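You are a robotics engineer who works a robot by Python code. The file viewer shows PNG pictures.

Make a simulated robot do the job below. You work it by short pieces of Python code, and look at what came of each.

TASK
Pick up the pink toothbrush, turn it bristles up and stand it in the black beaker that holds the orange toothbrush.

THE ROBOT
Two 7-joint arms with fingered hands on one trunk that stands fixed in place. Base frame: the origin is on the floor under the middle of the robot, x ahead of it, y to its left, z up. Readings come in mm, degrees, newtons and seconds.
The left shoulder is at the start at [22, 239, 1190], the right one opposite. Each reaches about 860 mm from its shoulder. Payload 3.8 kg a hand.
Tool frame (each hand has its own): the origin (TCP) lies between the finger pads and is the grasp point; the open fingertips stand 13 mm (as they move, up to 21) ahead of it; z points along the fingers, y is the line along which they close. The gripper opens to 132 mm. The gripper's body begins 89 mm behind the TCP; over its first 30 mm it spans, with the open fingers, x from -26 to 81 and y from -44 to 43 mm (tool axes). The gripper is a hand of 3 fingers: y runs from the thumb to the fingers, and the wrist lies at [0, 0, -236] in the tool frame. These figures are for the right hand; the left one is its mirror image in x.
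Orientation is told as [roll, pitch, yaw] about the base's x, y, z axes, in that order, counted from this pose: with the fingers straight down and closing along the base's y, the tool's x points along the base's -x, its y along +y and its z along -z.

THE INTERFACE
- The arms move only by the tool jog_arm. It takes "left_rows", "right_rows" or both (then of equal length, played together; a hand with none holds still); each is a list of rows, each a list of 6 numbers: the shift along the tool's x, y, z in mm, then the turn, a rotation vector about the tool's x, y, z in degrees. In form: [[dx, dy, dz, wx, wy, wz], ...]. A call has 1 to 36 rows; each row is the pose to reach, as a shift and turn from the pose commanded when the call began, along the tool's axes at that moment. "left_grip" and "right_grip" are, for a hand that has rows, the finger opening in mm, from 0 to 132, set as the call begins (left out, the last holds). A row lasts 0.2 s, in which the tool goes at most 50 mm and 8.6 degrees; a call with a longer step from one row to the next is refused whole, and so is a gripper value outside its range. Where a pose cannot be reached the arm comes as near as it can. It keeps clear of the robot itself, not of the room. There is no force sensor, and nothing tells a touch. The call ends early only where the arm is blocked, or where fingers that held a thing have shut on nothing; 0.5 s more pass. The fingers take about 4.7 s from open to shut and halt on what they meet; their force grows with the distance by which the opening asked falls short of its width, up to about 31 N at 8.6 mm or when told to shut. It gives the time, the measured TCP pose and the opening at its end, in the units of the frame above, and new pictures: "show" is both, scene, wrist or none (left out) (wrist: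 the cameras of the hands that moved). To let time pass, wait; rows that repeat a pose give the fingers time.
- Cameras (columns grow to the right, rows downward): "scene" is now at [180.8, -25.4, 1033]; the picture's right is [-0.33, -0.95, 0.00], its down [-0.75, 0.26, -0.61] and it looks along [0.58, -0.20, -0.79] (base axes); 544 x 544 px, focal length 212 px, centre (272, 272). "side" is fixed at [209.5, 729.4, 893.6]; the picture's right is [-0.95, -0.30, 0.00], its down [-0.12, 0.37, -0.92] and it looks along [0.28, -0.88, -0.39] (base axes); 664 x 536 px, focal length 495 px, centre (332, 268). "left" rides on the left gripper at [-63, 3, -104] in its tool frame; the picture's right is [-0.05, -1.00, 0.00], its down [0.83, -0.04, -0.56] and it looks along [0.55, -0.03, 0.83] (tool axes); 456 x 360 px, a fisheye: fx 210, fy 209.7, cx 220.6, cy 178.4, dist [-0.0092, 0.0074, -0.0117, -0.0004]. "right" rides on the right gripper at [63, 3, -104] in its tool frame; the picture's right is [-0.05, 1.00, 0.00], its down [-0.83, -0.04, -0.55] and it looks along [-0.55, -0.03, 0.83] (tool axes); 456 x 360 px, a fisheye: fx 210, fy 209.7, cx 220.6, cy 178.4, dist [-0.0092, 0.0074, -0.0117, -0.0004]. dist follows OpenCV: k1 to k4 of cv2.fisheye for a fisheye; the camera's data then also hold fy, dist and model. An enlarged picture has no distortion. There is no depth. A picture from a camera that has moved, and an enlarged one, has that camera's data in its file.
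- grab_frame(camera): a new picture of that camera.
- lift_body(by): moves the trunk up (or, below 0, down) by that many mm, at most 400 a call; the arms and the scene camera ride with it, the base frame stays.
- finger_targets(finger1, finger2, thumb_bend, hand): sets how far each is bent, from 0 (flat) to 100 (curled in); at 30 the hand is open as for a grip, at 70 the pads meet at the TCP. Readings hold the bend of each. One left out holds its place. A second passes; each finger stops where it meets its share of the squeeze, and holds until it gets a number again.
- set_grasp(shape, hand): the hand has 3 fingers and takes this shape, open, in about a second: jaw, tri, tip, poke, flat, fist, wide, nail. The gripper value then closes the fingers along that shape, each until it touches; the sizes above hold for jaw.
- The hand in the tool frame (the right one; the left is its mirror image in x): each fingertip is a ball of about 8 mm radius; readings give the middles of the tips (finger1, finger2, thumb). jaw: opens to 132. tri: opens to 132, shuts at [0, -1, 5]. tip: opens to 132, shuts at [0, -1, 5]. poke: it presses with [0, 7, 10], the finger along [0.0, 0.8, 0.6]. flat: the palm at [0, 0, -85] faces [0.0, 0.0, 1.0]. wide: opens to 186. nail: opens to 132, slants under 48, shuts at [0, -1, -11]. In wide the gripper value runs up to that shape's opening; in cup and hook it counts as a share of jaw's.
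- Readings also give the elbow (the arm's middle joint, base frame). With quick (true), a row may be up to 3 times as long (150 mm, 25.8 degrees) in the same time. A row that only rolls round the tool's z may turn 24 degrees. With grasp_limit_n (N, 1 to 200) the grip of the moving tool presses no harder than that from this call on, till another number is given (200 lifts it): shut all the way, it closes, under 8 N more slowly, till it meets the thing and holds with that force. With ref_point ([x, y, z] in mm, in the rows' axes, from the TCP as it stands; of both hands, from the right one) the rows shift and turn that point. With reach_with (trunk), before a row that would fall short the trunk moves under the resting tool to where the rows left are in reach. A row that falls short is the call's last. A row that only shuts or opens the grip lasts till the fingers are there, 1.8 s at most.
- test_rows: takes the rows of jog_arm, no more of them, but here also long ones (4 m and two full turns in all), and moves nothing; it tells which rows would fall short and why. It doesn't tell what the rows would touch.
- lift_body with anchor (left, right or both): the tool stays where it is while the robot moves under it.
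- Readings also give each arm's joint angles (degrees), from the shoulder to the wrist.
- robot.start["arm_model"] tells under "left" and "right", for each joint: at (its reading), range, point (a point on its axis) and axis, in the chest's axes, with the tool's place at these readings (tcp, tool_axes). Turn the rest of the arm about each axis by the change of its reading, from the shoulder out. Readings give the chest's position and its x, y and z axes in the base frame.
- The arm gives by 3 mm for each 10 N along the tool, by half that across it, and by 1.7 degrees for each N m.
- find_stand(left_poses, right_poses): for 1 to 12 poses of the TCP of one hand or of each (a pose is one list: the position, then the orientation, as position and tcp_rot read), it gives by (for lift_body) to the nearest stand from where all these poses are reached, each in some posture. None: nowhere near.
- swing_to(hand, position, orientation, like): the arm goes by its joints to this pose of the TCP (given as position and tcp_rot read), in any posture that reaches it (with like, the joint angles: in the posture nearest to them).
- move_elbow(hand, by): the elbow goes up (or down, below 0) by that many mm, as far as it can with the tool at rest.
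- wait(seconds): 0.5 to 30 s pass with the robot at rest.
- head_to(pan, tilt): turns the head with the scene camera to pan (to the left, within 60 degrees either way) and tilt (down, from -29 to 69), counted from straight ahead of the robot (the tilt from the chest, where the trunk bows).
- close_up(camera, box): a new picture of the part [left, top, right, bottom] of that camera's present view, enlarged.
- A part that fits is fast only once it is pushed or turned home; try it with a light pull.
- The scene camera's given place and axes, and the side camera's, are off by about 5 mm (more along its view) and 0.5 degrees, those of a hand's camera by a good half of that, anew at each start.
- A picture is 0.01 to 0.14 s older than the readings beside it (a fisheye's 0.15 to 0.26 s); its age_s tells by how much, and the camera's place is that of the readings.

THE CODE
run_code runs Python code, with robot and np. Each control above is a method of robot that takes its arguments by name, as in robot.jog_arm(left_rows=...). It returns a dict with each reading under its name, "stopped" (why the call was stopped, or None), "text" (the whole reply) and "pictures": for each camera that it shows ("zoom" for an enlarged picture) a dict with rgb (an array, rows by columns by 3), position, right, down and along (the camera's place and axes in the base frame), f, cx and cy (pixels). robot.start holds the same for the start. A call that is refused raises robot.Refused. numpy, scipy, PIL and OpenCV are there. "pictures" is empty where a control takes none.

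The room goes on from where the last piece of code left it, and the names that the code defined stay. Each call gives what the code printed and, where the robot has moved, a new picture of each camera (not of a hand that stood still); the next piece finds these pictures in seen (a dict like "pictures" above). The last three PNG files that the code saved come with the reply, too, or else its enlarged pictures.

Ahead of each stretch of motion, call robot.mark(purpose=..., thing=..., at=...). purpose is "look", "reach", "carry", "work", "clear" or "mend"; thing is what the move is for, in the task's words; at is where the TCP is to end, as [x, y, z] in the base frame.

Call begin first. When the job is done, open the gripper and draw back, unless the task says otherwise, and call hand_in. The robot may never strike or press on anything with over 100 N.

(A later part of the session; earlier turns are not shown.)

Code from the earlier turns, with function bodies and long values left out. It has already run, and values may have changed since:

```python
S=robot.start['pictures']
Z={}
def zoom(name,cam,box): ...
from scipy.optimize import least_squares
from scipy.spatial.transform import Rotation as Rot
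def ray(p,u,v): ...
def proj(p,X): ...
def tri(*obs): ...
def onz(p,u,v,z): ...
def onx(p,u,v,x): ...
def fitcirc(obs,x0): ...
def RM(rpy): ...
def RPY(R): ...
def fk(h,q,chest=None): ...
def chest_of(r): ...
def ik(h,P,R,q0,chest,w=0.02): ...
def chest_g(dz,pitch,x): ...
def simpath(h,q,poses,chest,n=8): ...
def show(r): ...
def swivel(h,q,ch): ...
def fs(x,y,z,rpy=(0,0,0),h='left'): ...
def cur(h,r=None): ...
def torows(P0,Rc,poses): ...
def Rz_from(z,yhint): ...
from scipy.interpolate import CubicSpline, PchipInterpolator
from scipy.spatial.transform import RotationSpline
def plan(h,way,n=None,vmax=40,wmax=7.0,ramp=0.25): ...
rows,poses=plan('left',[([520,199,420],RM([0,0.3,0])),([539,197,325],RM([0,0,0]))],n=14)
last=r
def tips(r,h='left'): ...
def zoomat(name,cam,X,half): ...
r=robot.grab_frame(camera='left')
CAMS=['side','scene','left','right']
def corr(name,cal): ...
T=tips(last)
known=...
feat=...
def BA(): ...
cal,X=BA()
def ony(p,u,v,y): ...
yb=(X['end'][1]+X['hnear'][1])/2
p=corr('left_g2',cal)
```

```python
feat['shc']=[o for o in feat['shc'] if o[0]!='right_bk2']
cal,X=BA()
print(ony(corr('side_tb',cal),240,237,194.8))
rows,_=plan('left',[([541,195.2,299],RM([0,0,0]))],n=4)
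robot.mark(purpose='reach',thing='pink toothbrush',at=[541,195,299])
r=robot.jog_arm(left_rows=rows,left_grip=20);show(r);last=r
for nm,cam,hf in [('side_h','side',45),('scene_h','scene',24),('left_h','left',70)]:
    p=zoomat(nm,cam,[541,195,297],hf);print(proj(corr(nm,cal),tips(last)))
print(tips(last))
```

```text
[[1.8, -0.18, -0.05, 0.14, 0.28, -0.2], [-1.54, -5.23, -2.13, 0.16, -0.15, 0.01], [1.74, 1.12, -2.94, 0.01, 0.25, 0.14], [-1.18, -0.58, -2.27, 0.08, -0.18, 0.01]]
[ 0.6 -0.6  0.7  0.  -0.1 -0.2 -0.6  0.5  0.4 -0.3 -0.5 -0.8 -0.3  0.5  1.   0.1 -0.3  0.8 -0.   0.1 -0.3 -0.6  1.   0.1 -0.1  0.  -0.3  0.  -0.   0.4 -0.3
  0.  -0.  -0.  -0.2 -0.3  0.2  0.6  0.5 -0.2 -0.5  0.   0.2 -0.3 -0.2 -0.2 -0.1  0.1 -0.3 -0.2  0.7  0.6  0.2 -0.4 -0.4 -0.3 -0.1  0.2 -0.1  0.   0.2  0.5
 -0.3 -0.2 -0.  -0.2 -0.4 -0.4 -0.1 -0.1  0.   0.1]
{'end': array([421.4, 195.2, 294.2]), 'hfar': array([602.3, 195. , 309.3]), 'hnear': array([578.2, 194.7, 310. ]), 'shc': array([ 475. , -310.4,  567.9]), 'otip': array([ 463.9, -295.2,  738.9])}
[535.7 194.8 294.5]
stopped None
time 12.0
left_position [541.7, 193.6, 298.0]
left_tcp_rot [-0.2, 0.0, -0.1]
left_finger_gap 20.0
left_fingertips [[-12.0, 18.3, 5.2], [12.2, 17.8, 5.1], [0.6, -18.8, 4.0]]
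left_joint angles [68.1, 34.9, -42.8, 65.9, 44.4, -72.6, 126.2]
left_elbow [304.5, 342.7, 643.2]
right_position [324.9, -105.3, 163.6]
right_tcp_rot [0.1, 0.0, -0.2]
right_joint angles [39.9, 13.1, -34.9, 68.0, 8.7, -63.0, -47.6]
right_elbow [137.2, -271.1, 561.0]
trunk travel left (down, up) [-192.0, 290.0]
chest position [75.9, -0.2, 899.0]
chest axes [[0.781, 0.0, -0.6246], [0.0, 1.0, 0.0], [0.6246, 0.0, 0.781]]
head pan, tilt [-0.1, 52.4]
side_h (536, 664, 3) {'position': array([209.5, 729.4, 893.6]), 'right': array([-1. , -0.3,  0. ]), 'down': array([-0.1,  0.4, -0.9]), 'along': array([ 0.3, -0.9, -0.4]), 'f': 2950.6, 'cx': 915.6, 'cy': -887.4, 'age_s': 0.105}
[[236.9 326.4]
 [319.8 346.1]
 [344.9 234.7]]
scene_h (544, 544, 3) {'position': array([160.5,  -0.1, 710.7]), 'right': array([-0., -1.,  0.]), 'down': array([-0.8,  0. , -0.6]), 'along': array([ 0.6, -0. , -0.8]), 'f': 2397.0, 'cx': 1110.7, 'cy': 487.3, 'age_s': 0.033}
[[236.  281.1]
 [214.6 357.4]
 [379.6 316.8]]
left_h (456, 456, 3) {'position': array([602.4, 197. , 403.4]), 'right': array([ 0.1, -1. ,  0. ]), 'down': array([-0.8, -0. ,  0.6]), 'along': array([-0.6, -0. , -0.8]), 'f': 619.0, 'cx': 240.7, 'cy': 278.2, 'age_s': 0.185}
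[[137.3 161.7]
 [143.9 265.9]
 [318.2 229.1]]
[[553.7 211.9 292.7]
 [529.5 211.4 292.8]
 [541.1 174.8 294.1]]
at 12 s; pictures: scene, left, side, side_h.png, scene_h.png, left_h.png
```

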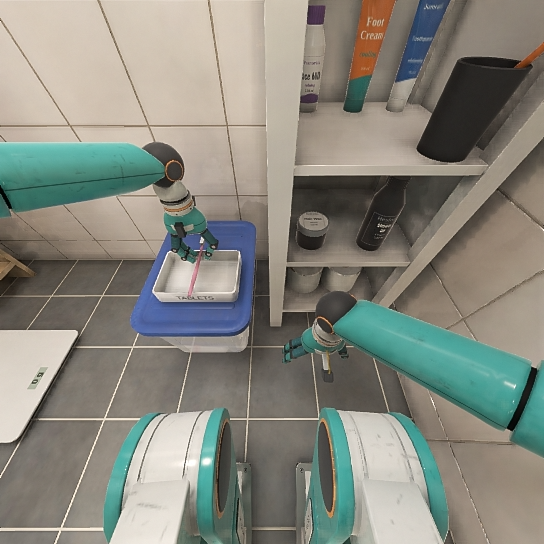

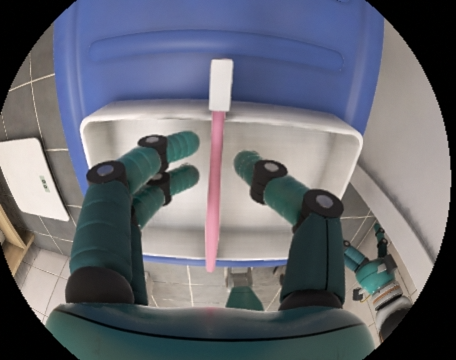

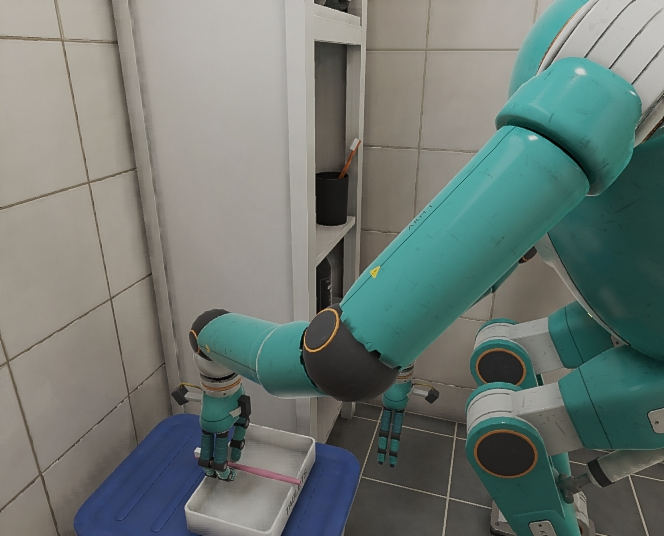

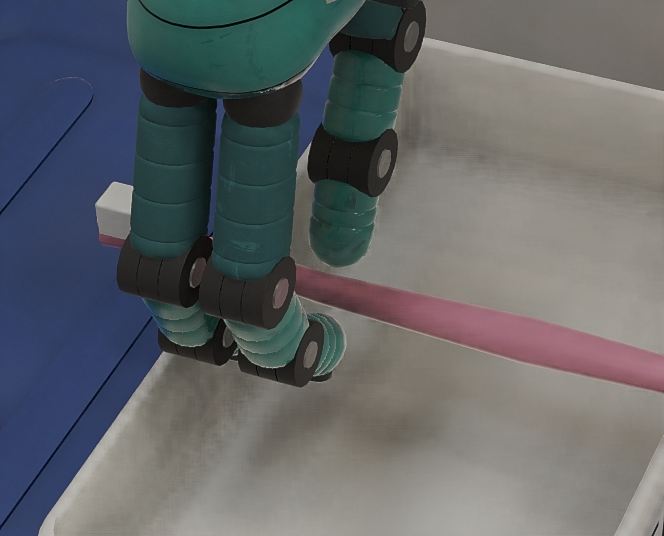

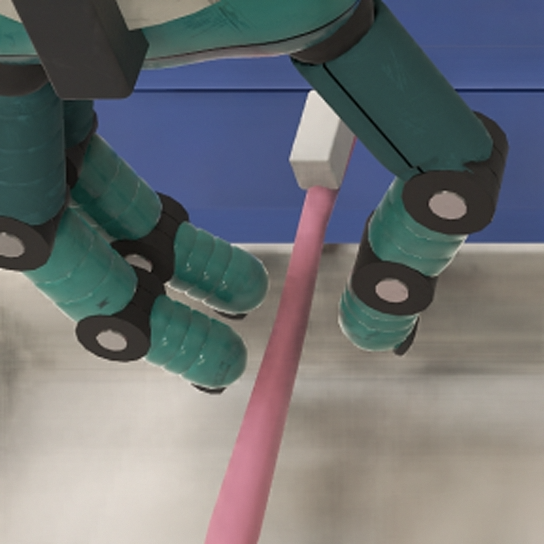

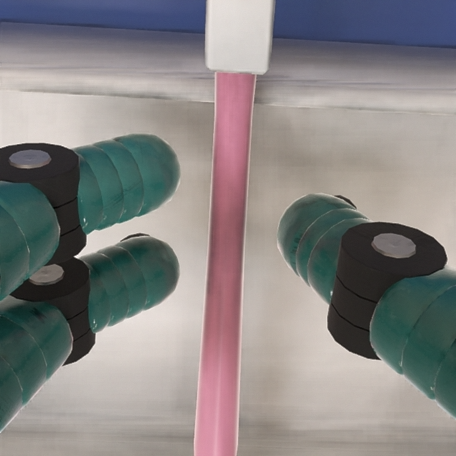

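```python
r=robot.jog_arm(left_rows=[[0,0.3,-0.6,0,0,0]]*3,left_grip=0,grasp_limit_n=10);show(r);last=r
for nm,cam,hf in [('side_i','side',70),('scene_i','scene',36),('left_i','left',110)]:
    p=zoomat(nm,cam,[525,195,297],hf)
```

```text
stopped None
time 13.5
left_position [541.8, 193.6, 298.5]
left_tcp_rot [-0.2, 0.0, -0.1]
left_finger_gap 6.2
left_fingertips [[-11.5, 9.5, 4.5], [12.4, 10.8, 4.9], [0.1, -12.1, 3.4]]
left_joint angles [68.1, 35.0, -42.8, 66.0, 44.4, -72.7, 126.2]
left_elbow [306.9, 345.6, 641.6]
right_position [324.9, -105.4, 163.6]
right_tcp_rot [0.1, 0.0, -0.2]
right_joint angles [39.9, 13.1, -34.9, 68.0, 8.7, -63.0, -47.6]
right_elbow [137.2, -271.1, 561.0]
trunk travel left (down, up) [-192.0, 290.0]
chest position [75.9, -0.2, 899.0]
chest axes [[0.781, 0.0, -0.6246], [0.0, 1.0, 0.0], [0.6246, 0.0, 0.781]]
head pan, tilt [-0.1, 52.4]
side_i (536, 664, 3) {'position': array([209.5, 729.4, 893.6]), 'right': array([-1. , -0.3,  0. ]), 'down': array([-0.1,  0.4, -0.9]), 'along': array([ 0.3, -0.9, -0.4]), 'f': 1896.8, 'cx': 672.7, 'cy': -482.4, 'age_s': 0.12}
scene_i (544, 544, 3) {'position': array([160.5,  -0.1, 710.7]), 'right': array([-0., -1.,  0.]), 'down': array([-0.8,  0. , -0.6]), 'along': array([ 0.6, -0. , -0.8]), 'f': 1598.0, 'cx': 846.2, 'cy': 377.8, 'age_s': 0.049}
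left_i (456, 456, 3) {'position': array([603.4, 197.3, 404.5]), 'right': array([ 0.1, -1. ,  0. ]), 'down': array([-0.8, -0. ,  0.6]), 'along': array([-0.6, -0. , -0.8]), 'f': 342.3, 'cx': 239.9, 'cy': 205.5, 'age_s': 0.201}
at 14 s; pictures: scene, left, side, side_i.png, scene_i.png, left_i.png
```

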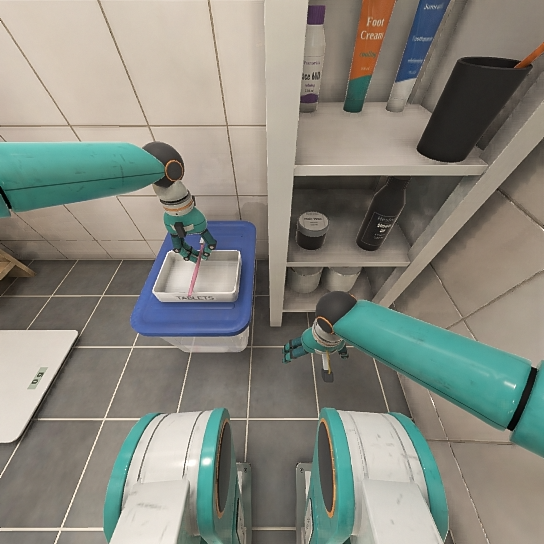

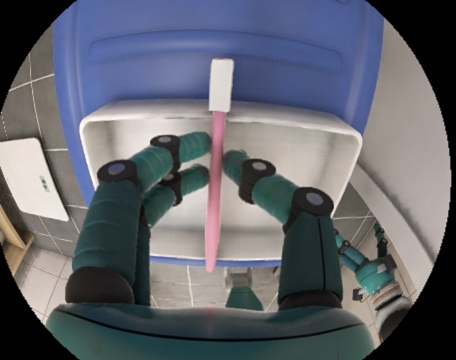

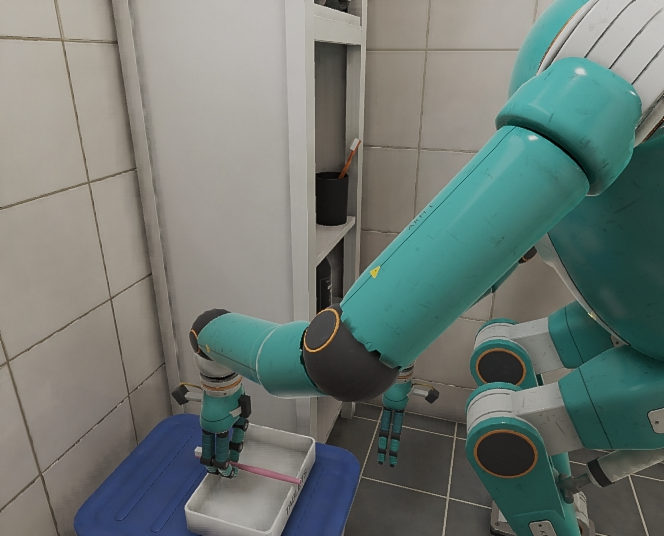

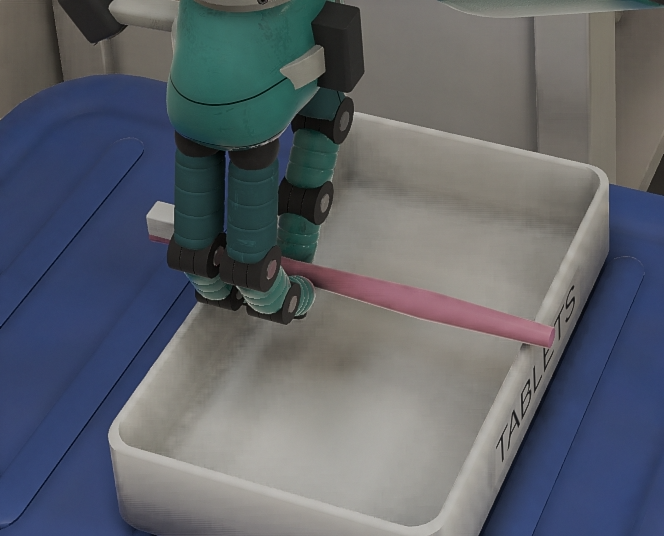

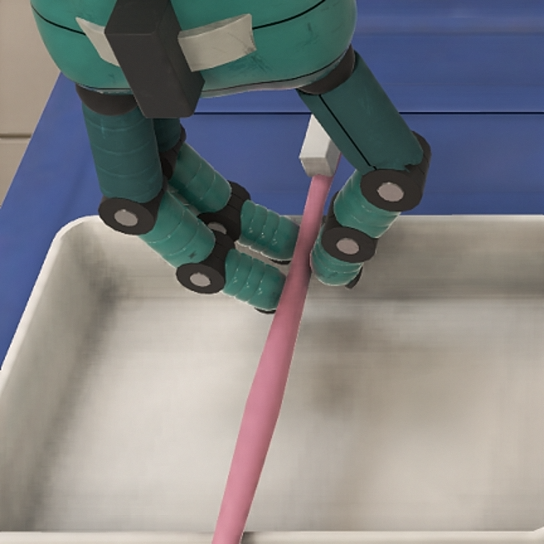

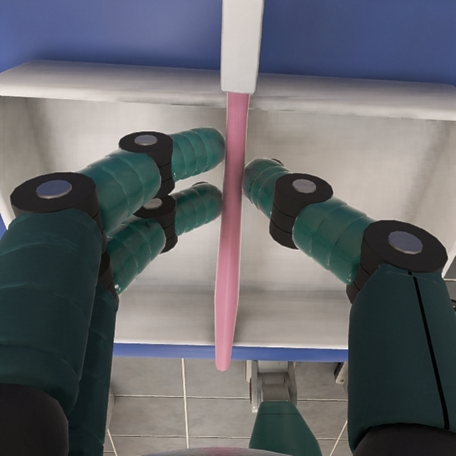

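```python
Pg,Rg=cur('left')
end_t=Rg.T@(X['end']-Pg);head_t=Rg.T@(X['hfar']-Pg);print('brush in tool',end_t,head_t)
C=lambda n:corr(n,cal)
rimobs=[(C('side_bk3'),[(348,225),(270,208),(270,246),(205,216),(205,237),(325,240)]),(C('scene_bk3'),[(130,218),(225,153),(245,298),(344,232),(170,270),(300,175),(310,281)]),(C('right_bk'),[(133,268),(230,205),(352,300),(255,364),(180,340),(310,235),(320,348),(165,220)]),(C('scene_bk4'),[(212,92),(496,114),(290,77),(420,127),(300,115),(400,85)])]
rim,f=fitcirc(rimobs,np.array([516,-258,670,38.]));print('rim',rim,f)
base,f=fitcirc([(C('side_bk3'),[(270,451),(339,432),(205,440),(310,447)]),(C('scene_bk3'),[(200,471),(109,408),(262,450),(145,455)]),(C('right_bk'),[(300,71),(373,130),(245,85),(345,88)]),(C('scene_bk4'),[(61,425),(190,475),(243,462),(110,461)])],np.array([516,-258,566,35.]));print('base',base,f)
# orange brush: intersect planes of its image lines
def plane(p,a,b):
    o,d1=ray(p,*a);_,d2=ray(p,*b);n=np.cross(d1,d2);n/=np.linalg.norm(n);return n,n@o
pl=[plane(C('side_bk3'),(312,237),(340,186)),plane(C('scene_bk3'),(258,283),(335,229)),plane(C('right_bk'),(240,224),(140,266)),plane(C('scene_bk4'),(450,115),(500,70))]
A_=np.array([p[0] for p in pl]);b_=np.array([p[1] for p in pl])
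for z in [575,620,650,670,690]:
    s=np.linalg.lstsq(A_[:,:2],b_-A_[:,2]*z,rcond=None)[0];print('orange',z,s,A_@np.r_[s,z]-b_)
print('left post',onx(C('scene_sh'),73,173,470),onx(C('scene_sh'),0,150,470),onz(C('scene_wall'),122,51,0))
```

```text
brush in tool [120.4   1.4   4.3] [-60.5   1.5 -10.8]
rim [ 515.5 -260.9  668.6   37.7] [1.1 0.6 1.1 0.2 0.5 0.2 0.3 0.6 0.3 0.1 1.5 0.2 1.1 1.3 0.5 0.6 0.5 1.3 0.3 0.6 0.5 0.3 1.2 1.8 1.9 0.2 1.8]
base [ 515.9 -261.2  568.2   34.8] [0.4 0.8 0.4 0.6 0.5 0.5 0.9 0.2 0.5 0.1 0.3 0.9 0.6 0.2 0.7 0.5]
orange 575 [ 546.3 -269.5] [-1.3  1.3  0.6 -0.7]
orange 620 [ 522.6 -275.6] [-0.7  0.6  0.4 -0.4]
orange 650 [ 506.8 -279.7] [-0.3  0.1  0.3 -0.2]
orange 670 [ 496.3 -282.5] [-0.  -0.2  0.2 -0. ]
orange 690 [ 485.8 -285.2] [ 0.2 -0.5  0.2  0.1]
left post [470.  -29.9 920.5] [470.    9.5 939.7] [ 477.5 -313.4    0. ]
at 14 s; pictures: none, as the robot has not moved
```

```python
boxes={'postL':([468,-32,0],[760,12,1800]),'postR':([468,-355,0],[760,-310,1800]),'shelf':([472,-320,545],[760,-20,568]),'rail':([470,-320,912],[760,-20,970]),'tray':([428,88,230],[573,296,291])}
def boxd(p,b):
    return np.linalg.norm(np.maximum(0,np.maximum(np.array(b[0])-p,p-np.array(b[1]))))
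hand=[([0,0,4],22),([0,30,-10],24),([0,48,-35],24),([0,-22,-20],12),([0,-40,-48],13),([0,0,-110],48),([-63,0,-104],24),([40,0,-110],22),([0,0,-170],40),([0,0,-236],48),([120,1,4],6),([60,1,4],7),([-60,1,-4],8)]
def check(poses,q,ch,verbose=True):
    for P,R in poses:
        q,e=ik('left',P,R,q,ch);pts=fk('left',q,ch)[2]
        sp=[(R@np.array(c)+P,r) for c,r in hand]+[(pts[3]+(pts[5]-pts[3])*s,55) for s in np.linspace(0,.85,5)]
        m=min((boxd(c,b)-r,k,i) for i,(c,r) in enumerate(sp) for k,b in boxes.items())
        print(P,'q',q.round(),'e%.0f'%e,'el',pts[3].round(),'wr',pts[5].round(),'%.0f'%m[0],m[1:])
    return q
way=[([542,194,345],RM([0,0,0])),([535,175,455],RM([0,-20,-12])),([485,105,575],RM([0,-48,-42])),([415,0,690],RM([0,-70,-64])),([420,-115,778],RM([0,-85,-63])),([468,-198,808],RM([0,-90,-55])),([505,-244,808],RM([0,-92,-50]))]
rows,poses=plan('left',way,n=34,ramp=0.2)
check(poses,np.array(last['left_joint angles']),chest_of(last))
print(robot.test_rows(left_rows=rows)['text'])
```

```text
[541.8 193.7 301. ] q [ 68.  35. -43.  66.  44. -73. 126.] e0 el [305. 343. 645.] wr [542. 194. 537.] -16 ('tray', 0)
[541.9 193.8 308.6] q [ 68.  36. -43.  68.  45. -74. 127.] e0 el [305. 346. 646.] wr [542. 194. 545.] -8 ('tray', 0)
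[542.  193.9 321. ] q [ 68.  37. -42.  70.  45. -76. 128.] e0 el [306. 352. 649.] wr [543. 194. 557.] 4 ('tray', 0)
[542.  194.  337.7] q [ 68.  38. -42.  74.  46. -79. 129.] e0 el [306. 359. 653.] wr [543. 194. 574.] 21 ('tray', 0)
[541.9 193.7 357.8] q [ 68.  40. -41.  79.  46. -81. 131.] e0 el [305. 369. 658.] wr [539. 194. 594.] 41 ('tray', 0)
[541.1 191.4 381.8] q [ 67.  43. -40.  86.  45. -82. 133.] e0 el [301. 383. 663.] wr [526. 192. 618.] 65 ('tray', 0)
[539.5 186.7 409.1] q [ 65.  46. -40.  95.  42. -83. 135.] e0 el [292. 400. 668.] wr [504. 191. 643.] 90 ('tray', 10)
[537.2 180.5 435.2] q [ 63.  49. -39. 104.  39. -82. 136.] e0 el [282. 416. 672.] wr [478. 190. 664.] 104 ('tray', 10)
[534.6 174.1 458. ] q [ 61.  51. -39. 111.  35. -79. 136.] e0 el [272. 431. 677.] wr [453. 192. 679.] 114 ('postL', 4)
[530.9 167.3 477.5] q [ 59.  53. -38. 117.  32. -77. 135.] e0 el [263. 443. 682.] wr [431. 196. 690.] 110 ('postL', 4)
[525.5 159.3 494.9] q [ 57.  55. -38. 121.  30. -74. 134.] e0 el [254. 453. 686.] wr [412. 200. 698.] 105 ('postL', 4)
[518.9 150.3 510.8] q [ 56.  57. -38. 125.  28. -70. 132.] e0 el [247. 463. 691.] wr [396. 204. 706.] 100 ('postL', 4)
[511.2 140.3 526.1] q [ 54.  59. -37. 129.  28. -67. 131.] e0 el [240. 471. 697.] wr [382. 208. 712.] 94 ('postL', 4)
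[502.8 129.2 541.6] q [ 53.  61. -37. 131.  28. -63. 129.] e0 el [235. 479. 703.] wr [371. 213. 719.] 87 ('postL', 12)
[493.8 117.3 557.9] q [ 52.  63. -36. 134.  28. -59. 127.] e0 el [231. 486. 711.] wr [361. 218. 726.] 74 ('postL', 12)
[484.6 104.4 575.9] q [ 51.  65. -35. 136.  30. -54. 124.] e0 el [228. 494. 719.] wr [354. 223. 733.] 60 ('postL', 12)
[471.8  89.3 595.8] q [ 51.  67. -35. 138.  31. -49. 122.] e0 el [226. 500. 728.] wr [346. 226. 741.] 45 ('postL', 12)
[455.1  71.4 617.1] q [ 50.  68. -35. 141.  32. -45. 120.] e0 el [224. 503. 733.] wr [335. 226. 749.] 29 ('postL', 12)
[437.9  51.4 639.2] q [ 41.  54. -21. 143.  41. -51. 101.] e0 el [185. 472. 669.] wr [325. 223. 757.] 15 ('postL', 12)
[423.6  30.  661.3] q [ 35.  14.  -1. 143.  49. -80.  65.] e6 el [114. 296. 563.] wr [324. 216. 760.] 23 ('postL', 1)
[415.6   7.7 682.8] q [ 36.   6.  -0. 143.  50. -84.  59.] e8 el [113. 250. 558.] wr [325. 205. 764.] 11 ('postL', 1)
[415.1 -15.3 704. ] q [ 38.  -2.  -0. 143.  49. -87.  56.] e6 el [114. 205. 560.] wr [326. 189. 771.] 6 ('postL', 1)
[415.7 -40.6 726.2] q [ 39. -13.  -0. 143.  44. -91.  50.] e3 el [110. 146. 573.] wr [325. 169. 779.] -2 ('postL', 2)
[416.8 -67.4 747.8] q [ 39. -16.  -5. 143.  40. -88.  51.] e0 el [107. 126. 580.] wr [320. 144. 789.] -2 ('postL', 2)
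[418.5 -94.7 766.7] q [ 39. -20. -11. 142.  35. -83.  51.] e0 el [102. 106. 588.] wr [317. 117. 795.] -0 ('postL', 2)
[ 421.  -121.7  781.3] q [ 38. -22. -17. 139.  29. -78.  51.] e0 el [ 94.  93. 595.] wr [312.  87. 800.] 18 ('postL', 2)
[ 433.  -148.9  794.6] q [ 40. -22. -21. 135.  24. -70.  55.] e0 el [103.  89. 596.] wr [315.  56. 805.] 40 ('postL', 2)
[ 451.3 -175.2  804.5] q [ 44. -22. -24. 130.  18. -64.  59.] e0 el [119.  84. 599.] wr [324.  24. 809.] 43 ('postL', 5)
[ 467.2 -196.9  808. ] q [ 47. -22. -25. 125.  14. -58.  62.] e0 el [132.  80. 602.] wr [332.  -3. 808.] 36 ('rail', 12)
[ 479.8 -214.1  808. ] q [ 49. -22. -26. 120.  10. -53.  65.] e0 el [141.  77. 605.] wr [338. -25. 805.] 36 ('rail', 12)
[ 490.5 -227.3  808. ] q [ 51. -22. -27. 117.   8. -49.  68.] e0 el [150.  75. 607.] wr [344. -42. 803.] 36 ('rail', 12)
[ 498.5 -236.6  808. ] q [ 53. -22. -27. 114.   5. -47.  70.] e0 el [157.  73. 610.] wr [349. -54. 801.] 34 ('rail', 6)
[ 503.4 -242.2  808. ] q [ 54. -22. -27. 112.   4. -45.  72.] e0 el [162.  71. 611.] wr [352. -61. 800.] 32 ('rail', 6)
[ 505. -244.  808.] q [ 54. -22. -27. 112.   4. -45.  72.] e0 el [163.  71. 612.] wr [353. -63. 800.] 32 ('rail', 6)
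left hand would fall short: row 20, 21, 22, 23 (row 20: joint 4 at its end (1 is at the shoulder); short by 13.0 mm and 2.0 degrees; another posture of the arm reaches the last pose; with reach_with the robot looks for a place from which the rows are in reach)
left fingertips at the last pose, as now bent (base frame): [[516.0, -240.0, 821.0], [517.0, -240.0, 797.0], [499.0, -254.0, 809.0]]
at 14 s; pictures: scene, side
```

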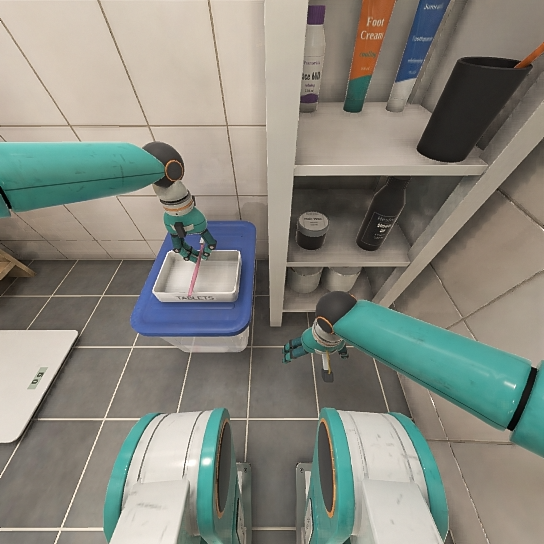

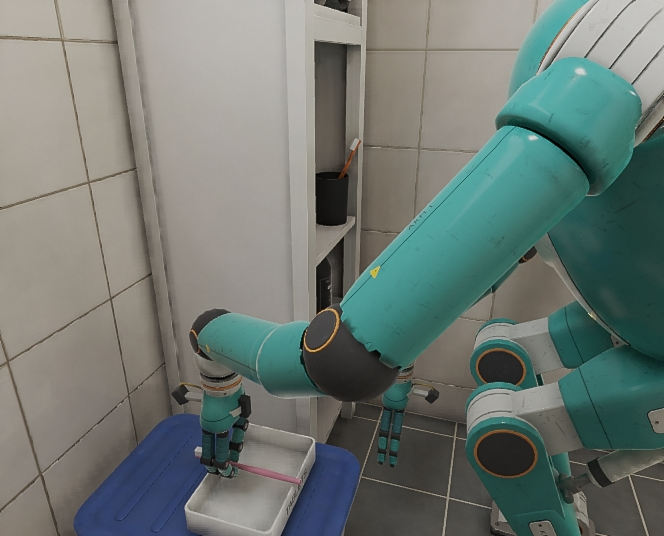

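```python
way=[([542,194,345],RM([0,0,0])),([518,170,428],RM([0,-21,-18])),([440,97,508],RM([0,-47,-49])),([378,-5,590],RM([0,-68,-69])),([384,-115,700],RM([0,-82,-68])),([440,-192,795],RM([0,-89,-59])),([505,-244,808],RM([0,-92,-50]))]
rows,poses=plan('left',way,n=34,ramp=0.2)
poses2=poses+[(np.array([505,-244,z]),RM([0,-95,-50])) for z in (750,694)]
check(poses2,np.array(last['left_joint angles']),chest_of(last))
print(robot.test_rows(left_rows=torows(*cur('left'),poses2))['text'])
```

```text
[541.8 193.7 301.4] q [ 68.  35. -43.  66.  44. -73. 126.] e0 el [305. 343. 645.] wr [542. 194. 538.] -16 ('tray', 0)
[541.9 193.8 310.2] q [ 68.  36. -43.  68.  45. -74. 127.] e0 el [305. 347. 647.] wr [542. 194. 547.] -7 ('tray', 0)
[542.  194.  324.4] q [ 68.  37. -42.  71.  45. -77. 128.] e0 el [306. 354. 650.] wr [543. 194. 561.] 7 ('tray', 0)
[542.  194.  341.6] q [ 68.  39. -41.  75.  46. -79. 130.] e0 el [306. 361. 654.] wr [542. 194. 578.] 25 ('tray', 0)
[541.4 193.4 358.4] q [ 68.  40. -41.  79.  46. -81. 131.] e0 el [305. 370. 658.] wr [537. 194. 595.] 41 ('tray', 0)
[538.7 190.7 376.2] q [ 67.  43. -41.  86.  44. -82. 132.] e0 el [299. 383. 661.] wr [523. 192. 612.] 59 ('tray', 0)
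[533.4 185.3 394.4] q [ 64.  45. -41.  94.  42. -80. 133.] e0 el [288. 400. 663.] wr [499. 191. 628.] 76 ('tray', 10)
[526.3 178.2 411. ] q [ 61.  48. -41. 102.  38. -78. 132.] e0 el [274. 417. 666.] wr [469. 192. 640.] 81 ('tray', 10)
[518.7 170.7 426.5] q [ 58.  51. -41. 109.  34. -74. 131.] e0 el [259. 433. 670.] wr [440. 196. 648.] 85 ('tray', 10)
[510.3 163.  440.8] q [ 56.  53. -41. 115.  30. -70. 130.] e0 el [246. 447. 674.] wr [415. 201. 654.] 89 ('tray', 10)
[499.7 153.9 453.3] q [ 53.  56. -41. 120.  28. -66. 128.] e0 el [234. 459. 679.] wr [393. 206. 658.] 94 ('tray', 10)
[487.5 143.5 464.8] q [ 51.  57. -41. 123.  25. -62. 126.] e0 el [223. 469. 683.] wr [374. 211. 661.] 99 ('postL', 12)
[474.2 131.8 476. ] q [ 49.  59. -42. 126.  24. -57. 125.] e0 el [214. 477. 689.] wr [357. 216. 663.] 85 ('postL', 12)
[460.4 119.  487.7] q [ 47.  61. -42. 129.  23. -52. 122.] e0 el [206. 485. 694.] wr [343. 221. 666.] 71 ('postL', 12)
[446.9 104.9 500.5] q [ 45.  63. -42. 131.  23. -47. 120.] e0 el [201. 492. 701.] wr [331. 225. 668.] 57 ('postL', 12)
[433.3  89.2 515.1] q [ 45.  64. -43. 133.  23. -41. 118.] e0 el [198. 498. 708.] wr [322. 229. 670.] 43 ('postL', 12)
[416.3  69.6 531.1] q [ 44.  65. -44. 135.  23. -35. 115.] e0 el [196. 501. 712.] wr [313. 229. 672.] 37 ('postL', 12)
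[398.9  46.9 548.4] q [ 45.  65. -46. 136.  23. -30. 113.] e0 el [197. 501. 711.] wr [304. 224. 673.] 47 ('postL', 12)
[384.8  22.7 567. ] q [ 46.  64. -48. 137.  23. -27. 111.] e0 el [201. 496. 706.] wr [298. 215. 674.] 43 ('postL', 1)
[378.1  -1.6 587. ] q [ 48.  62. -49. 137.  23. -24. 109.] e0 el [210. 487. 698.] wr [299. 202. 678.] 42 ('postL', 1)
[378.3 -26.1 609.2] q [ 51.  59. -50. 137.  23. -24. 109.] e0 el [220. 472. 686.] wr [303. 185. 685.] 33 ('postL', 2)
[379.2 -52.2 634.3] q [ 52.  54. -50. 138.  22. -26. 109.] e0 el [228. 451. 668.] wr [303. 163. 696.] 31 ('postL', 2)
[380.7 -78.4 660.8] q [ 54.  48. -49. 138.  20. -30. 110.] e0 el [235. 423. 647.] wr [302. 139. 710.] 30 ('postL', 2)
[ 382.8 -103.5  687.3] q [ 55.  41. -48. 138.  17. -35. 111.] e0 el [240. 390. 627.] wr [298. 114. 725.] 33 ('postL', 2)
[ 386.6 -126.2  713.8] q [ 57.  34. -48. 138.  13. -40. 112.] e0 el [246. 355. 612.] wr [295.  90. 742.] 43 ('postL', 2)
[ 398.  -146.7  744.2] q [ 60.  28. -47. 137.  11. -45. 113.] e0 el [260. 318. 606.] wr [299.  67. 764.] 51 ('postL', 2)
[ 415.2 -166.5  772.7] q [ 64.  22. -45. 135.   8. -49. 114.] e0 el [275. 281. 607.] wr [307.  43. 785.] 61 ('postL', 5)
[ 434.1 -185.8  791.7] q [ 67.  17. -45. 131.   5. -51. 115.] e0 el [284. 248. 609.] wr [316.  19. 798.] 58 ('postL', 5)
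[ 451.3 -203.1  799.3] q [ 68.  12. -44. 127.   1. -51. 115.] e0 el [285. 222. 610.] wr [323.  -5. 801.] 48 ('rail', 12)
[ 468.8 -217.6  804. ] q [ 70.   9. -44. 122.  -3. -50. 116.] e0 el [285. 201. 612.] wr [332. -25. 802.] 40 ('rail', 12)
[ 484.  -229.1  806.7] q [ 71.   6. -43. 118.  -6. -49. 116.] e0 el [285. 185. 615.] wr [340. -41. 802.] 37 ('rail', 12)
[ 495.5 -237.3  807.7] q [ 71.   4. -43. 115.  -8. -48. 117.] e0 el [285. 174. 617.] wr [347. -53. 801.] 36 ('rail', 6)
[ 502.6 -242.3  808. ] q [ 72.   3. -42. 113.  -9. -47. 117.] e0 el [285. 168. 619.] wr [352. -61. 800.] 33 ('rail', 6)
[ 505. -244.  808.] q [ 72.   3. -42. 113.  -9. -47. 117.] e0 el [285. 166. 619.] wr [353. -63. 800.] 32 ('rail', 6)
[ 505 -244  750] q [ 63.   3. -43. 107. -17. -32. 119.] e0 el [244. 179. 594.] wr [354. -64. 729.] 41 ('postR', 0)
[ 505 -244  694] q [ 57.   2. -43. 101. -21. -22. 119.] e0 el [213. 183. 581.] wr [354. -64. 673.] 1 ('shelf', 10)
every row is in reach
left fingertips at the last pose, as now bent (base frame): [[516.0, -240.0, 708.0], [518.0, -241.0, 684.0], [499.0, -254.0, 696.0]]
at 14 s; pictures: scene, side
```

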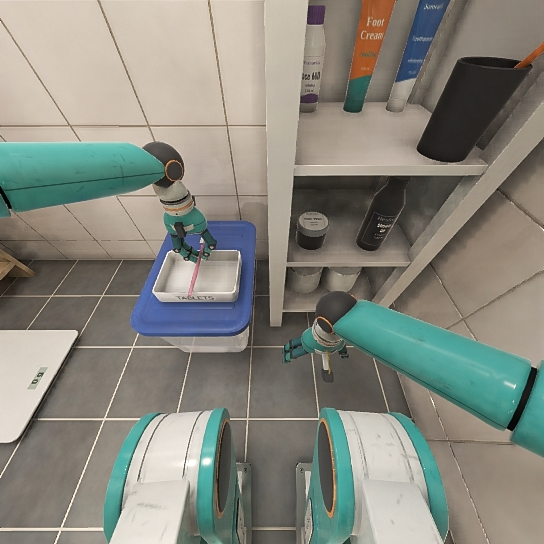

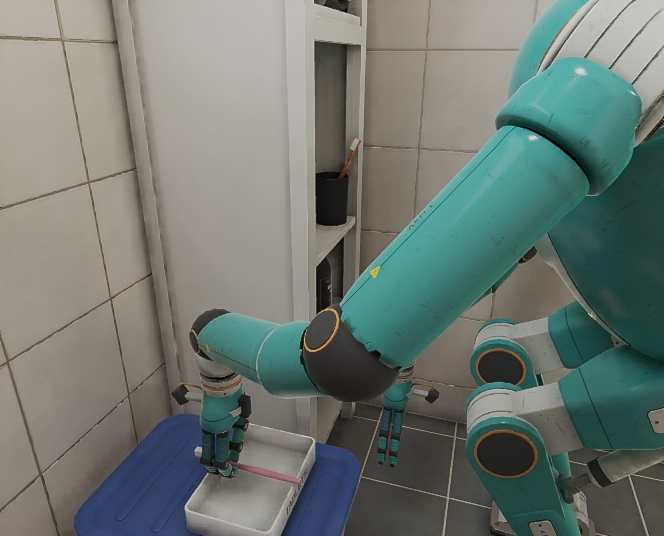

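```python
print('tub corner',onz(S['left'],174,178,0))
robot.mark(purpose='carry',thing='pink toothbrush',at=[505,-244,694])
rows,_=plan('left',[([542,194,338],RM([0,0,0]))],n=4)
r=robot.jog_arm(left_rows=rows);show(r);last=r
for nm,cam,hf in [('side_j','side',70),('scene_j','scene',45),('left_j','left',110)]:
    p=zoomat(nm,cam,[525,195,336],hf)
    P,R=cur('left');print(proj(corr(nm,cal),[P+R@end_t,P+R@head_t]))
```

```text
tub corner [-126.9  438.     0. ]
stopped None
time 14.7
left_position [541.6, 195.6, 339.0]
left_tcp_rot [0.3, -0.2, 0.0]
left_finger_gap 6.2
left_fingertips [[-11.5, 9.5, 4.5], [12.4, 10.8, 4.9], [0.1, -12.1, 3.4]]
left_joint angles [67.8, 38.4, -41.0, 75.1, 44.8, -79.2, 129.4]
left_elbow [304.2, 362.0, 651.3]
right_position [324.9, -105.4, 163.5]
right_tcp_rot [0.1, 0.0, -0.2]
right_joint angles [40.0, 13.1, -34.9, 68.0, 8.7, -63.0, -47.6]
right_elbow [137.2, -271.1, 561.0]
trunk travel left (down, up) [-192.0, 290.0]
chest position [75.9, -0.2, 899.0]
chest axes [[0.781, 0.0, -0.6246], [0.0, 1.0, 0.0], [0.6246, 0.0, 0.781]]
head pan, tilt [-0.1, 52.4]
side_j (536, 664, 3) {'position': array([209.5, 729.4, 893.6]), 'right': array([-1. , -0.3,  0. ]), 'down': array([-0.1,  0.4, -0.9]), 'along': array([ 0.3, -0.9, -0.4]), 'f': 1896.8, 'cx': 680.4, 'cy': -409.7, 'age_s': 0.119}
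[[555.7 340.3]
 [146.3 212.1]]
scene_j (544, 544, 3) {'position': array([160.5,  -0.1, 710.7]), 'right': array([-0., -1.,  0.]), 'down': array([-0.8,  0. , -0.6]), 'along': array([ 0.6, -0. , -0.8]), 'f': 1278.4, 'cx': 755.6, 'cy': 423.1, 'age_s': 0.048}
[[214.2 506.2]
 [309.7 142.1]]
left_j (456, 456, 3) {'position': array([604.2, 198.3, 444.7]), 'right': array([ 0.1, -1. , -0. ]), 'down': array([-0.8, -0. ,  0.6]), 'along': array([-0.6, -0. , -0.8]), 'f': 342.5, 'cx': 232.1, 'cy': 205.7, 'age_s': 0.2}
[[214.4 363. ]
 [229.   -7.4]]
at 15 s; pictures: scene, left, side, side_j.png, scene_j.png, left_j.png
```

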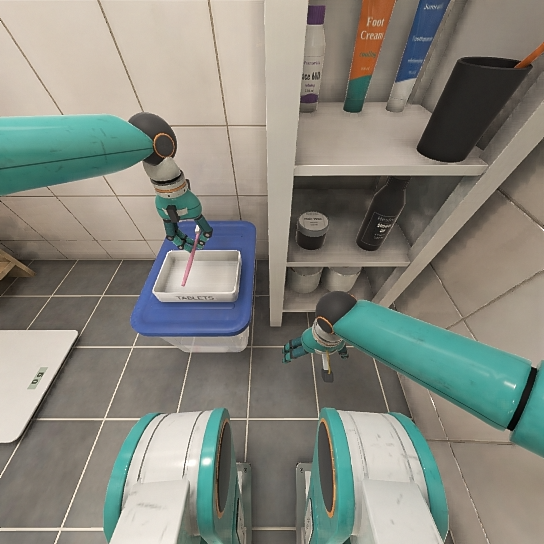

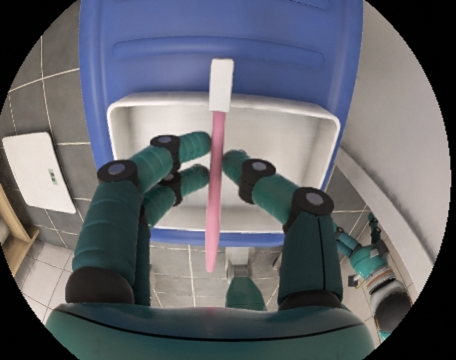

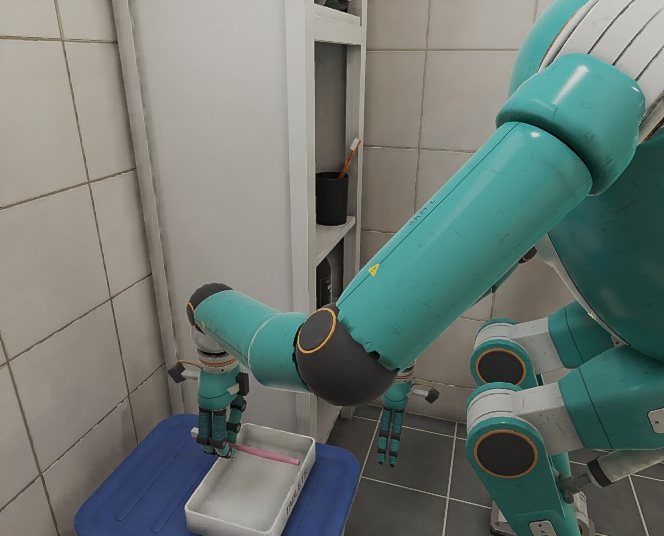

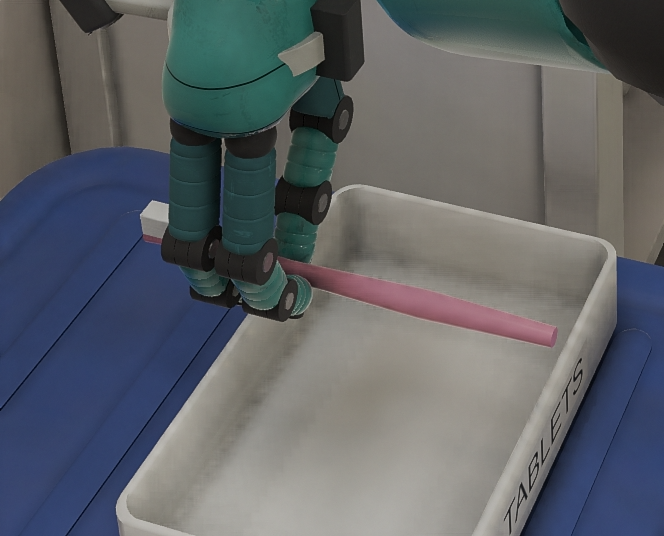

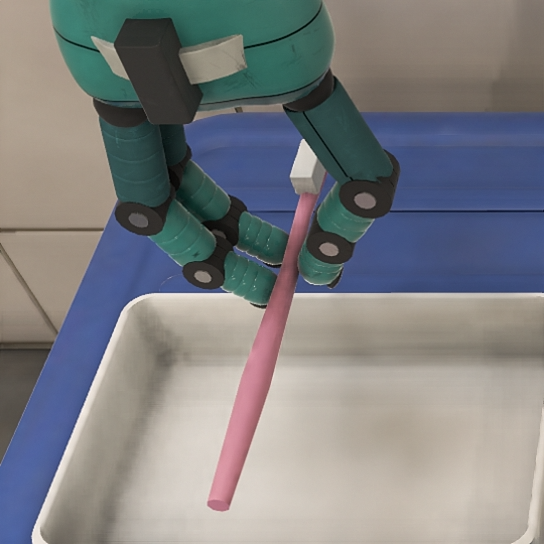

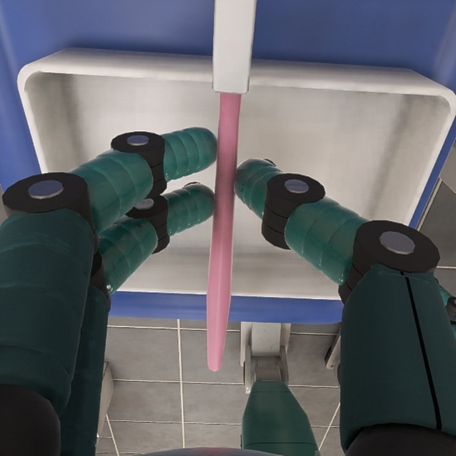

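```python
rows,poses=plan('left',way[1:],n=33,ramp=0.2)
t=robot.test_rows(left_rows=rows)['text'];print(t)
print('lowest handle end over the tray',min((P+R@end_t)[2] for P,R in poses))
if t.startswith('every row'):
    r=robot.jog_arm(left_rows=rows);show(r);last=r
    for nm,cam,hf in [('side_k','side',75),('scene_k','scene',80),('left_k','left',65)]:
        p=zoomat(nm,cam,[512,-255,690],hf)
        P,R=cur('left');print(proj(corr(nm,cal),[P+R@end_t,P+R@head_t,rim[:3]]))
    print(P+R@end_t)
```

```text
every row is in reach
left fingertips at the last pose, as now bent (base frame): [[518.0, -239.0, 823.0], [519.0, -240.0, 799.0], [501.0, -253.0, 811.0]]
lowest handle end over the tray 335.2875839362356
stopped None
time 21.6
left_position [507.0, -241.8, 808.7]
left_tcp_rot [-168.9, -88.1, 119.2]
left_finger_gap 6.4
left_fingertips [[-11.5, 9.5, 4.5], [12.4, 10.8, 4.9], [0.1, -12.1, 3.4]]
left_joint angles [71.8, 2.5, -41.7, 112.8, -9.2, -47.2, 117.1]
left_elbow [288.5, 163.6, 619.8]
right_position [324.9, -105.3, 163.6]
right_tcp_rot [0.1, 0.0, -0.2]
right_joint angles [39.9, 13.1, -34.9, 68.1, 8.7, -63.1, -47.5]
right_elbow [135.2, -271.9, 560.8]
trunk travel left (down, up) [-192.0, 290.0]
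chest position [76.0, -0.3, 898.7]
chest axes [[0.7807, 0.0, -0.6249], [0.0, 1.0, 0.0001], [0.6249, -0.0001, 0.7807]]
head pan, tilt [-0.1, 52.4]
side_k (536, 664, 3) {'position': array([209.5, 729.4, 893.6]), 'right': array([-1. , -0.3,  0. ]), 'down': array([-0.1,  0.4, -0.9]), 'along': array([ 0.3, -0.9, -0.4]), 'f': 1770.3, 'cx': 321.3, 'cy': 639.6, 'age_s': 0.081}
[[316.9 280.1]
 [331.6 -54. ]
 [319.1 309.3]]
scene_k (544, 544, 3) {'position': array([160.5,  -0.1, 710.3]), 'right': array([-0., -1., -0.]), 'down': array([-0.8,  0. , -0.6]), 'along': array([ 0.6, -0. , -0.8]), 'f': 719.1, 'cx': -380.8, 'cy': 924.8, 'age_s': 0.043}
[[  383.3   127.4]
 [ 1596.2 -2146.5]
 [  368.6   211.1]]
left_k (456, 456, 3) {'position': array([ 439.7, -158.9,  869.8]), 'right': array([-0.8, -0.6,  0.1]), 'down': array([-0.4,  0.4, -0.8]), 'along': array([ 0.5, -0.7, -0.5]), 'f': 538.8, 'cx': 244.7, 'cy': -63.7, 'age_s': 0.195}
[[ 211.9  190.9]
 [ 230.3 -384.3]
 [ 228.   193.9]]
[ 512.8 -247.6  688.5]
at 22 s; pictures: scene, left, side, side_k.png, scene_k.png, left_k.png
```

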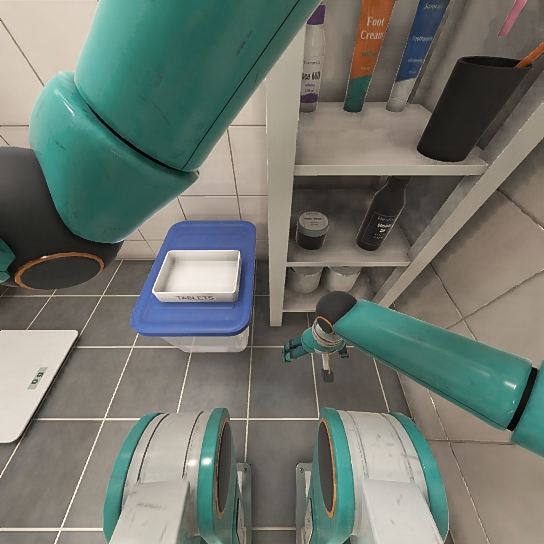

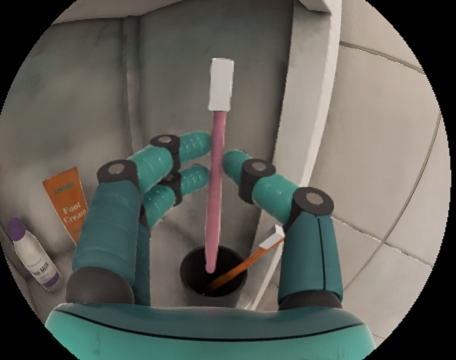

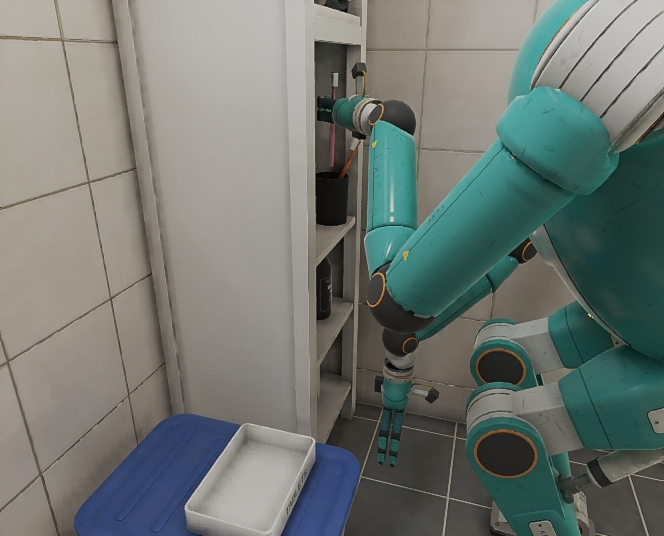

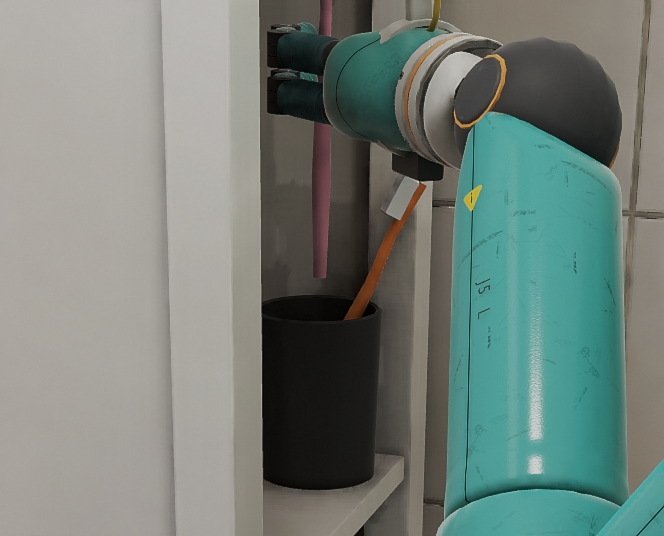

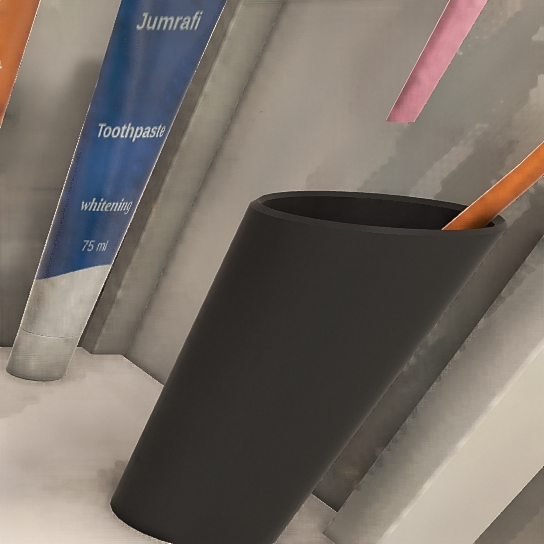

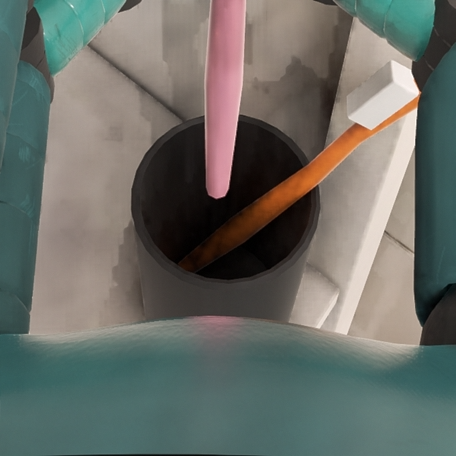

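```python
E,er=tri((C('side_k'),320,277),(C('scene_k'),401,122),(C('left_k'),217.5,193));print('pink end',E,er)
P,R=cur('left');print('in tool',R.T@(E-P))
rim2,f=fitcirc(rimobs+[(C('left_k'),[(131,200),(320,205),(222,114),(228,288),(160,262),(295,255),(290,140),(160,140)])],rim.copy());print('rim',rim2,f)
pl2=pl+[plane(C('left_k'),(188,265),(305,182))]
A_=np.array([p[0] for p in pl2]);b_=np.array([p[1] for p in pl2]);OR=[]
for z in [575,600,620,650,670,690]:
    s=np.linalg.lstsq(A_[:,:2],b_-A_[:,2]*z,rcond=None)[0];OR.append(np.r_[s,z]);print('orange',z,s,A_@np.r_[s,z]-b_,proj(C('left_k'),np.r_[s,z]))
print('orange head',tri((C('left_k'),395,62),(C('side_k'),404,177),(C('scene_bk3'),433,95)),tri((C('left_k'),349,112),(C('side_k'),383,210),(C('scene_bk3'),373,150)))
zoom('left_k2','left',[175,235,255,305])
```

```text
pink end [ 510.5 -249.   689.8] [1.  1.4 1.1]
in tool [119.1  -1.2   3.8]
rim [ 516.7 -261.8  668.4   37.6] [0.3 0.6 1.1 0.1 0.3 0.5 0.8 0.1 1.3 0.1 0.5 0.9 0.3 1.6 1.6 1.5 1.1 2.  1.  0.7 0.2 0.  1.8 2.1 1.8 0.1 2.1 0.7 0.2 0.7 1.7 1.1 2.9 0.2 0.3]
orange 575 [ 543.4 -264.4] [ 0.5  2.   1.2 -2.2 -1.8] [[184.7 262.9]]
orange 600 [ 530.9 -269. ] [ 0.4  1.4  1.  -1.7 -1.4] [[209.3 246.2]]
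orange 620 [ 520.9 -272.7] [ 0.3  1.   0.8 -1.3 -1. ] [[231.4 231.3]]
orange 650 [ 505.9 -278.1] [ 0.3  0.4  0.5 -0.7 -0.6] [[269.1 205.8]]
orange 670 [ 495.9 -281.8] [ 0.2 -0.1  0.3 -0.2 -0.2] [[298.  186.2]]
orange 690 [ 485.9 -285.5] [ 0.1 -0.5  0.1  0.2  0.1] [[330.6 164.1]]
orange head (array([ 475.5, -294. ,  743.3]), array([1.1, 1.5, 1.3])) (array([ 482.4, -282. ,  723.7]), array([1.1, 1.4, 2.3]))
left_k2 (456, 456, 3) {'position': array([ 439.7, -158.9,  869.8]), 'right': array([-0.8, -0.6,  0.1]), 'down': array([-0.4,  0.4, -0.8]), 'along': array([ 0.5, -0.7, -0.5]), 'f': 1026.9, 'cx': 260.9, 'cy': -276.7, 'age_s': 0.195}
at 22 s; pictures: left_k2.png
```

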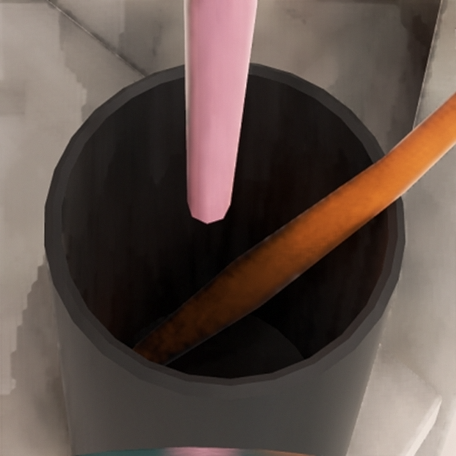

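```python
ctr=np.array([516.3,-261.5])
for uv in [(250,314),(285,335),(302,358)]:
    print([(z,round(float(np.linalg.norm(onz(C('left_k2'),*uv,z)[:2]-ctr)),1)) for z in (568,571,574,577,580)])
print('rim in/out',[round(float(np.linalg.norm(onz(C('left_k2'),*uv,668.5)[:2]-ctr)),1) for uv in [(62,230),(45,230),(262,77),(262,65),(230,378),(230,394),(391,235),(406,235)]])
end_t=np.array([119.7,0,4.0])
Rf=RM([0,-95,-50]);Pf=np.array([514,-252.5,574.5])-Rf@end_t;print('TCP',Pf)
orange=np.array([np.array([543,-264,575])+s*np.array([-57,-21.5,115]) for s in np.linspace(0,1,40)]+[np.array([486,-285.5,690])+s*np.array([-22,-10,49]) for s in np.linspace(0,1,20)]+[[482,-282,724],[475,-290,743]])
for nm,c,rad in [('thumb tip shut',[0,-12,3.4],9),('thumb tip open',[0,-22,4],9),('thumb knuckle',[0,-34,-18],12),('thumb knuckle2',[0,-52,-45],13)]:
    print(nm,min(np.linalg.norm(orange-(Pf+[0,0,dz]+Rf@np.array(c)),axis=1).min() for dz in (range(0,110,3) if 'open' not in nm else [0]))-rad-4.5)
for nm,c in [('finger2 tip',[12.4+8,10.8,5]),('knuckle',[12.4+11,32,-6]),('knuckle2',[12.4+12,50,-32])]:
    w=Pf+Rf@np.array(c);print(nm,w,np.linalg.norm(w[:2]-ctr))
```

```text
[(568, 34.4), (571, 32.8), (574, 31.2), (577, 29.6), (580, 28.0)]
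[(568, 33.8), (571, 32.4), (574, 31.0), (577, 29.6), (580, 28.3)]
[(568, 32.4), (571, 31.3), (574, 30.1), (577, 29.0), (580, 27.9)]
rim in/out [34.5, 38.0, 35.6, 39.1, 33.3, 36.0, 34.5, 37.7]
TCP [ 504.7 -241.5  693.4]
thumb tip shut 20.578714132592488
thumb tip open 13.80062381984418
thumb knuckle 19.169516800529408
thumb knuckle2 44.16157567975987
finger2 tip [ 517.4 -239.7  673.5] 21.83404792894019
knuckle [ 526.7 -217.9  669.6] 44.855860953391115
knuckle2 [ 523.9 -186.5  666.3] 75.3600789792967
at 22 s; pictures: none, as the robot has not moved
```

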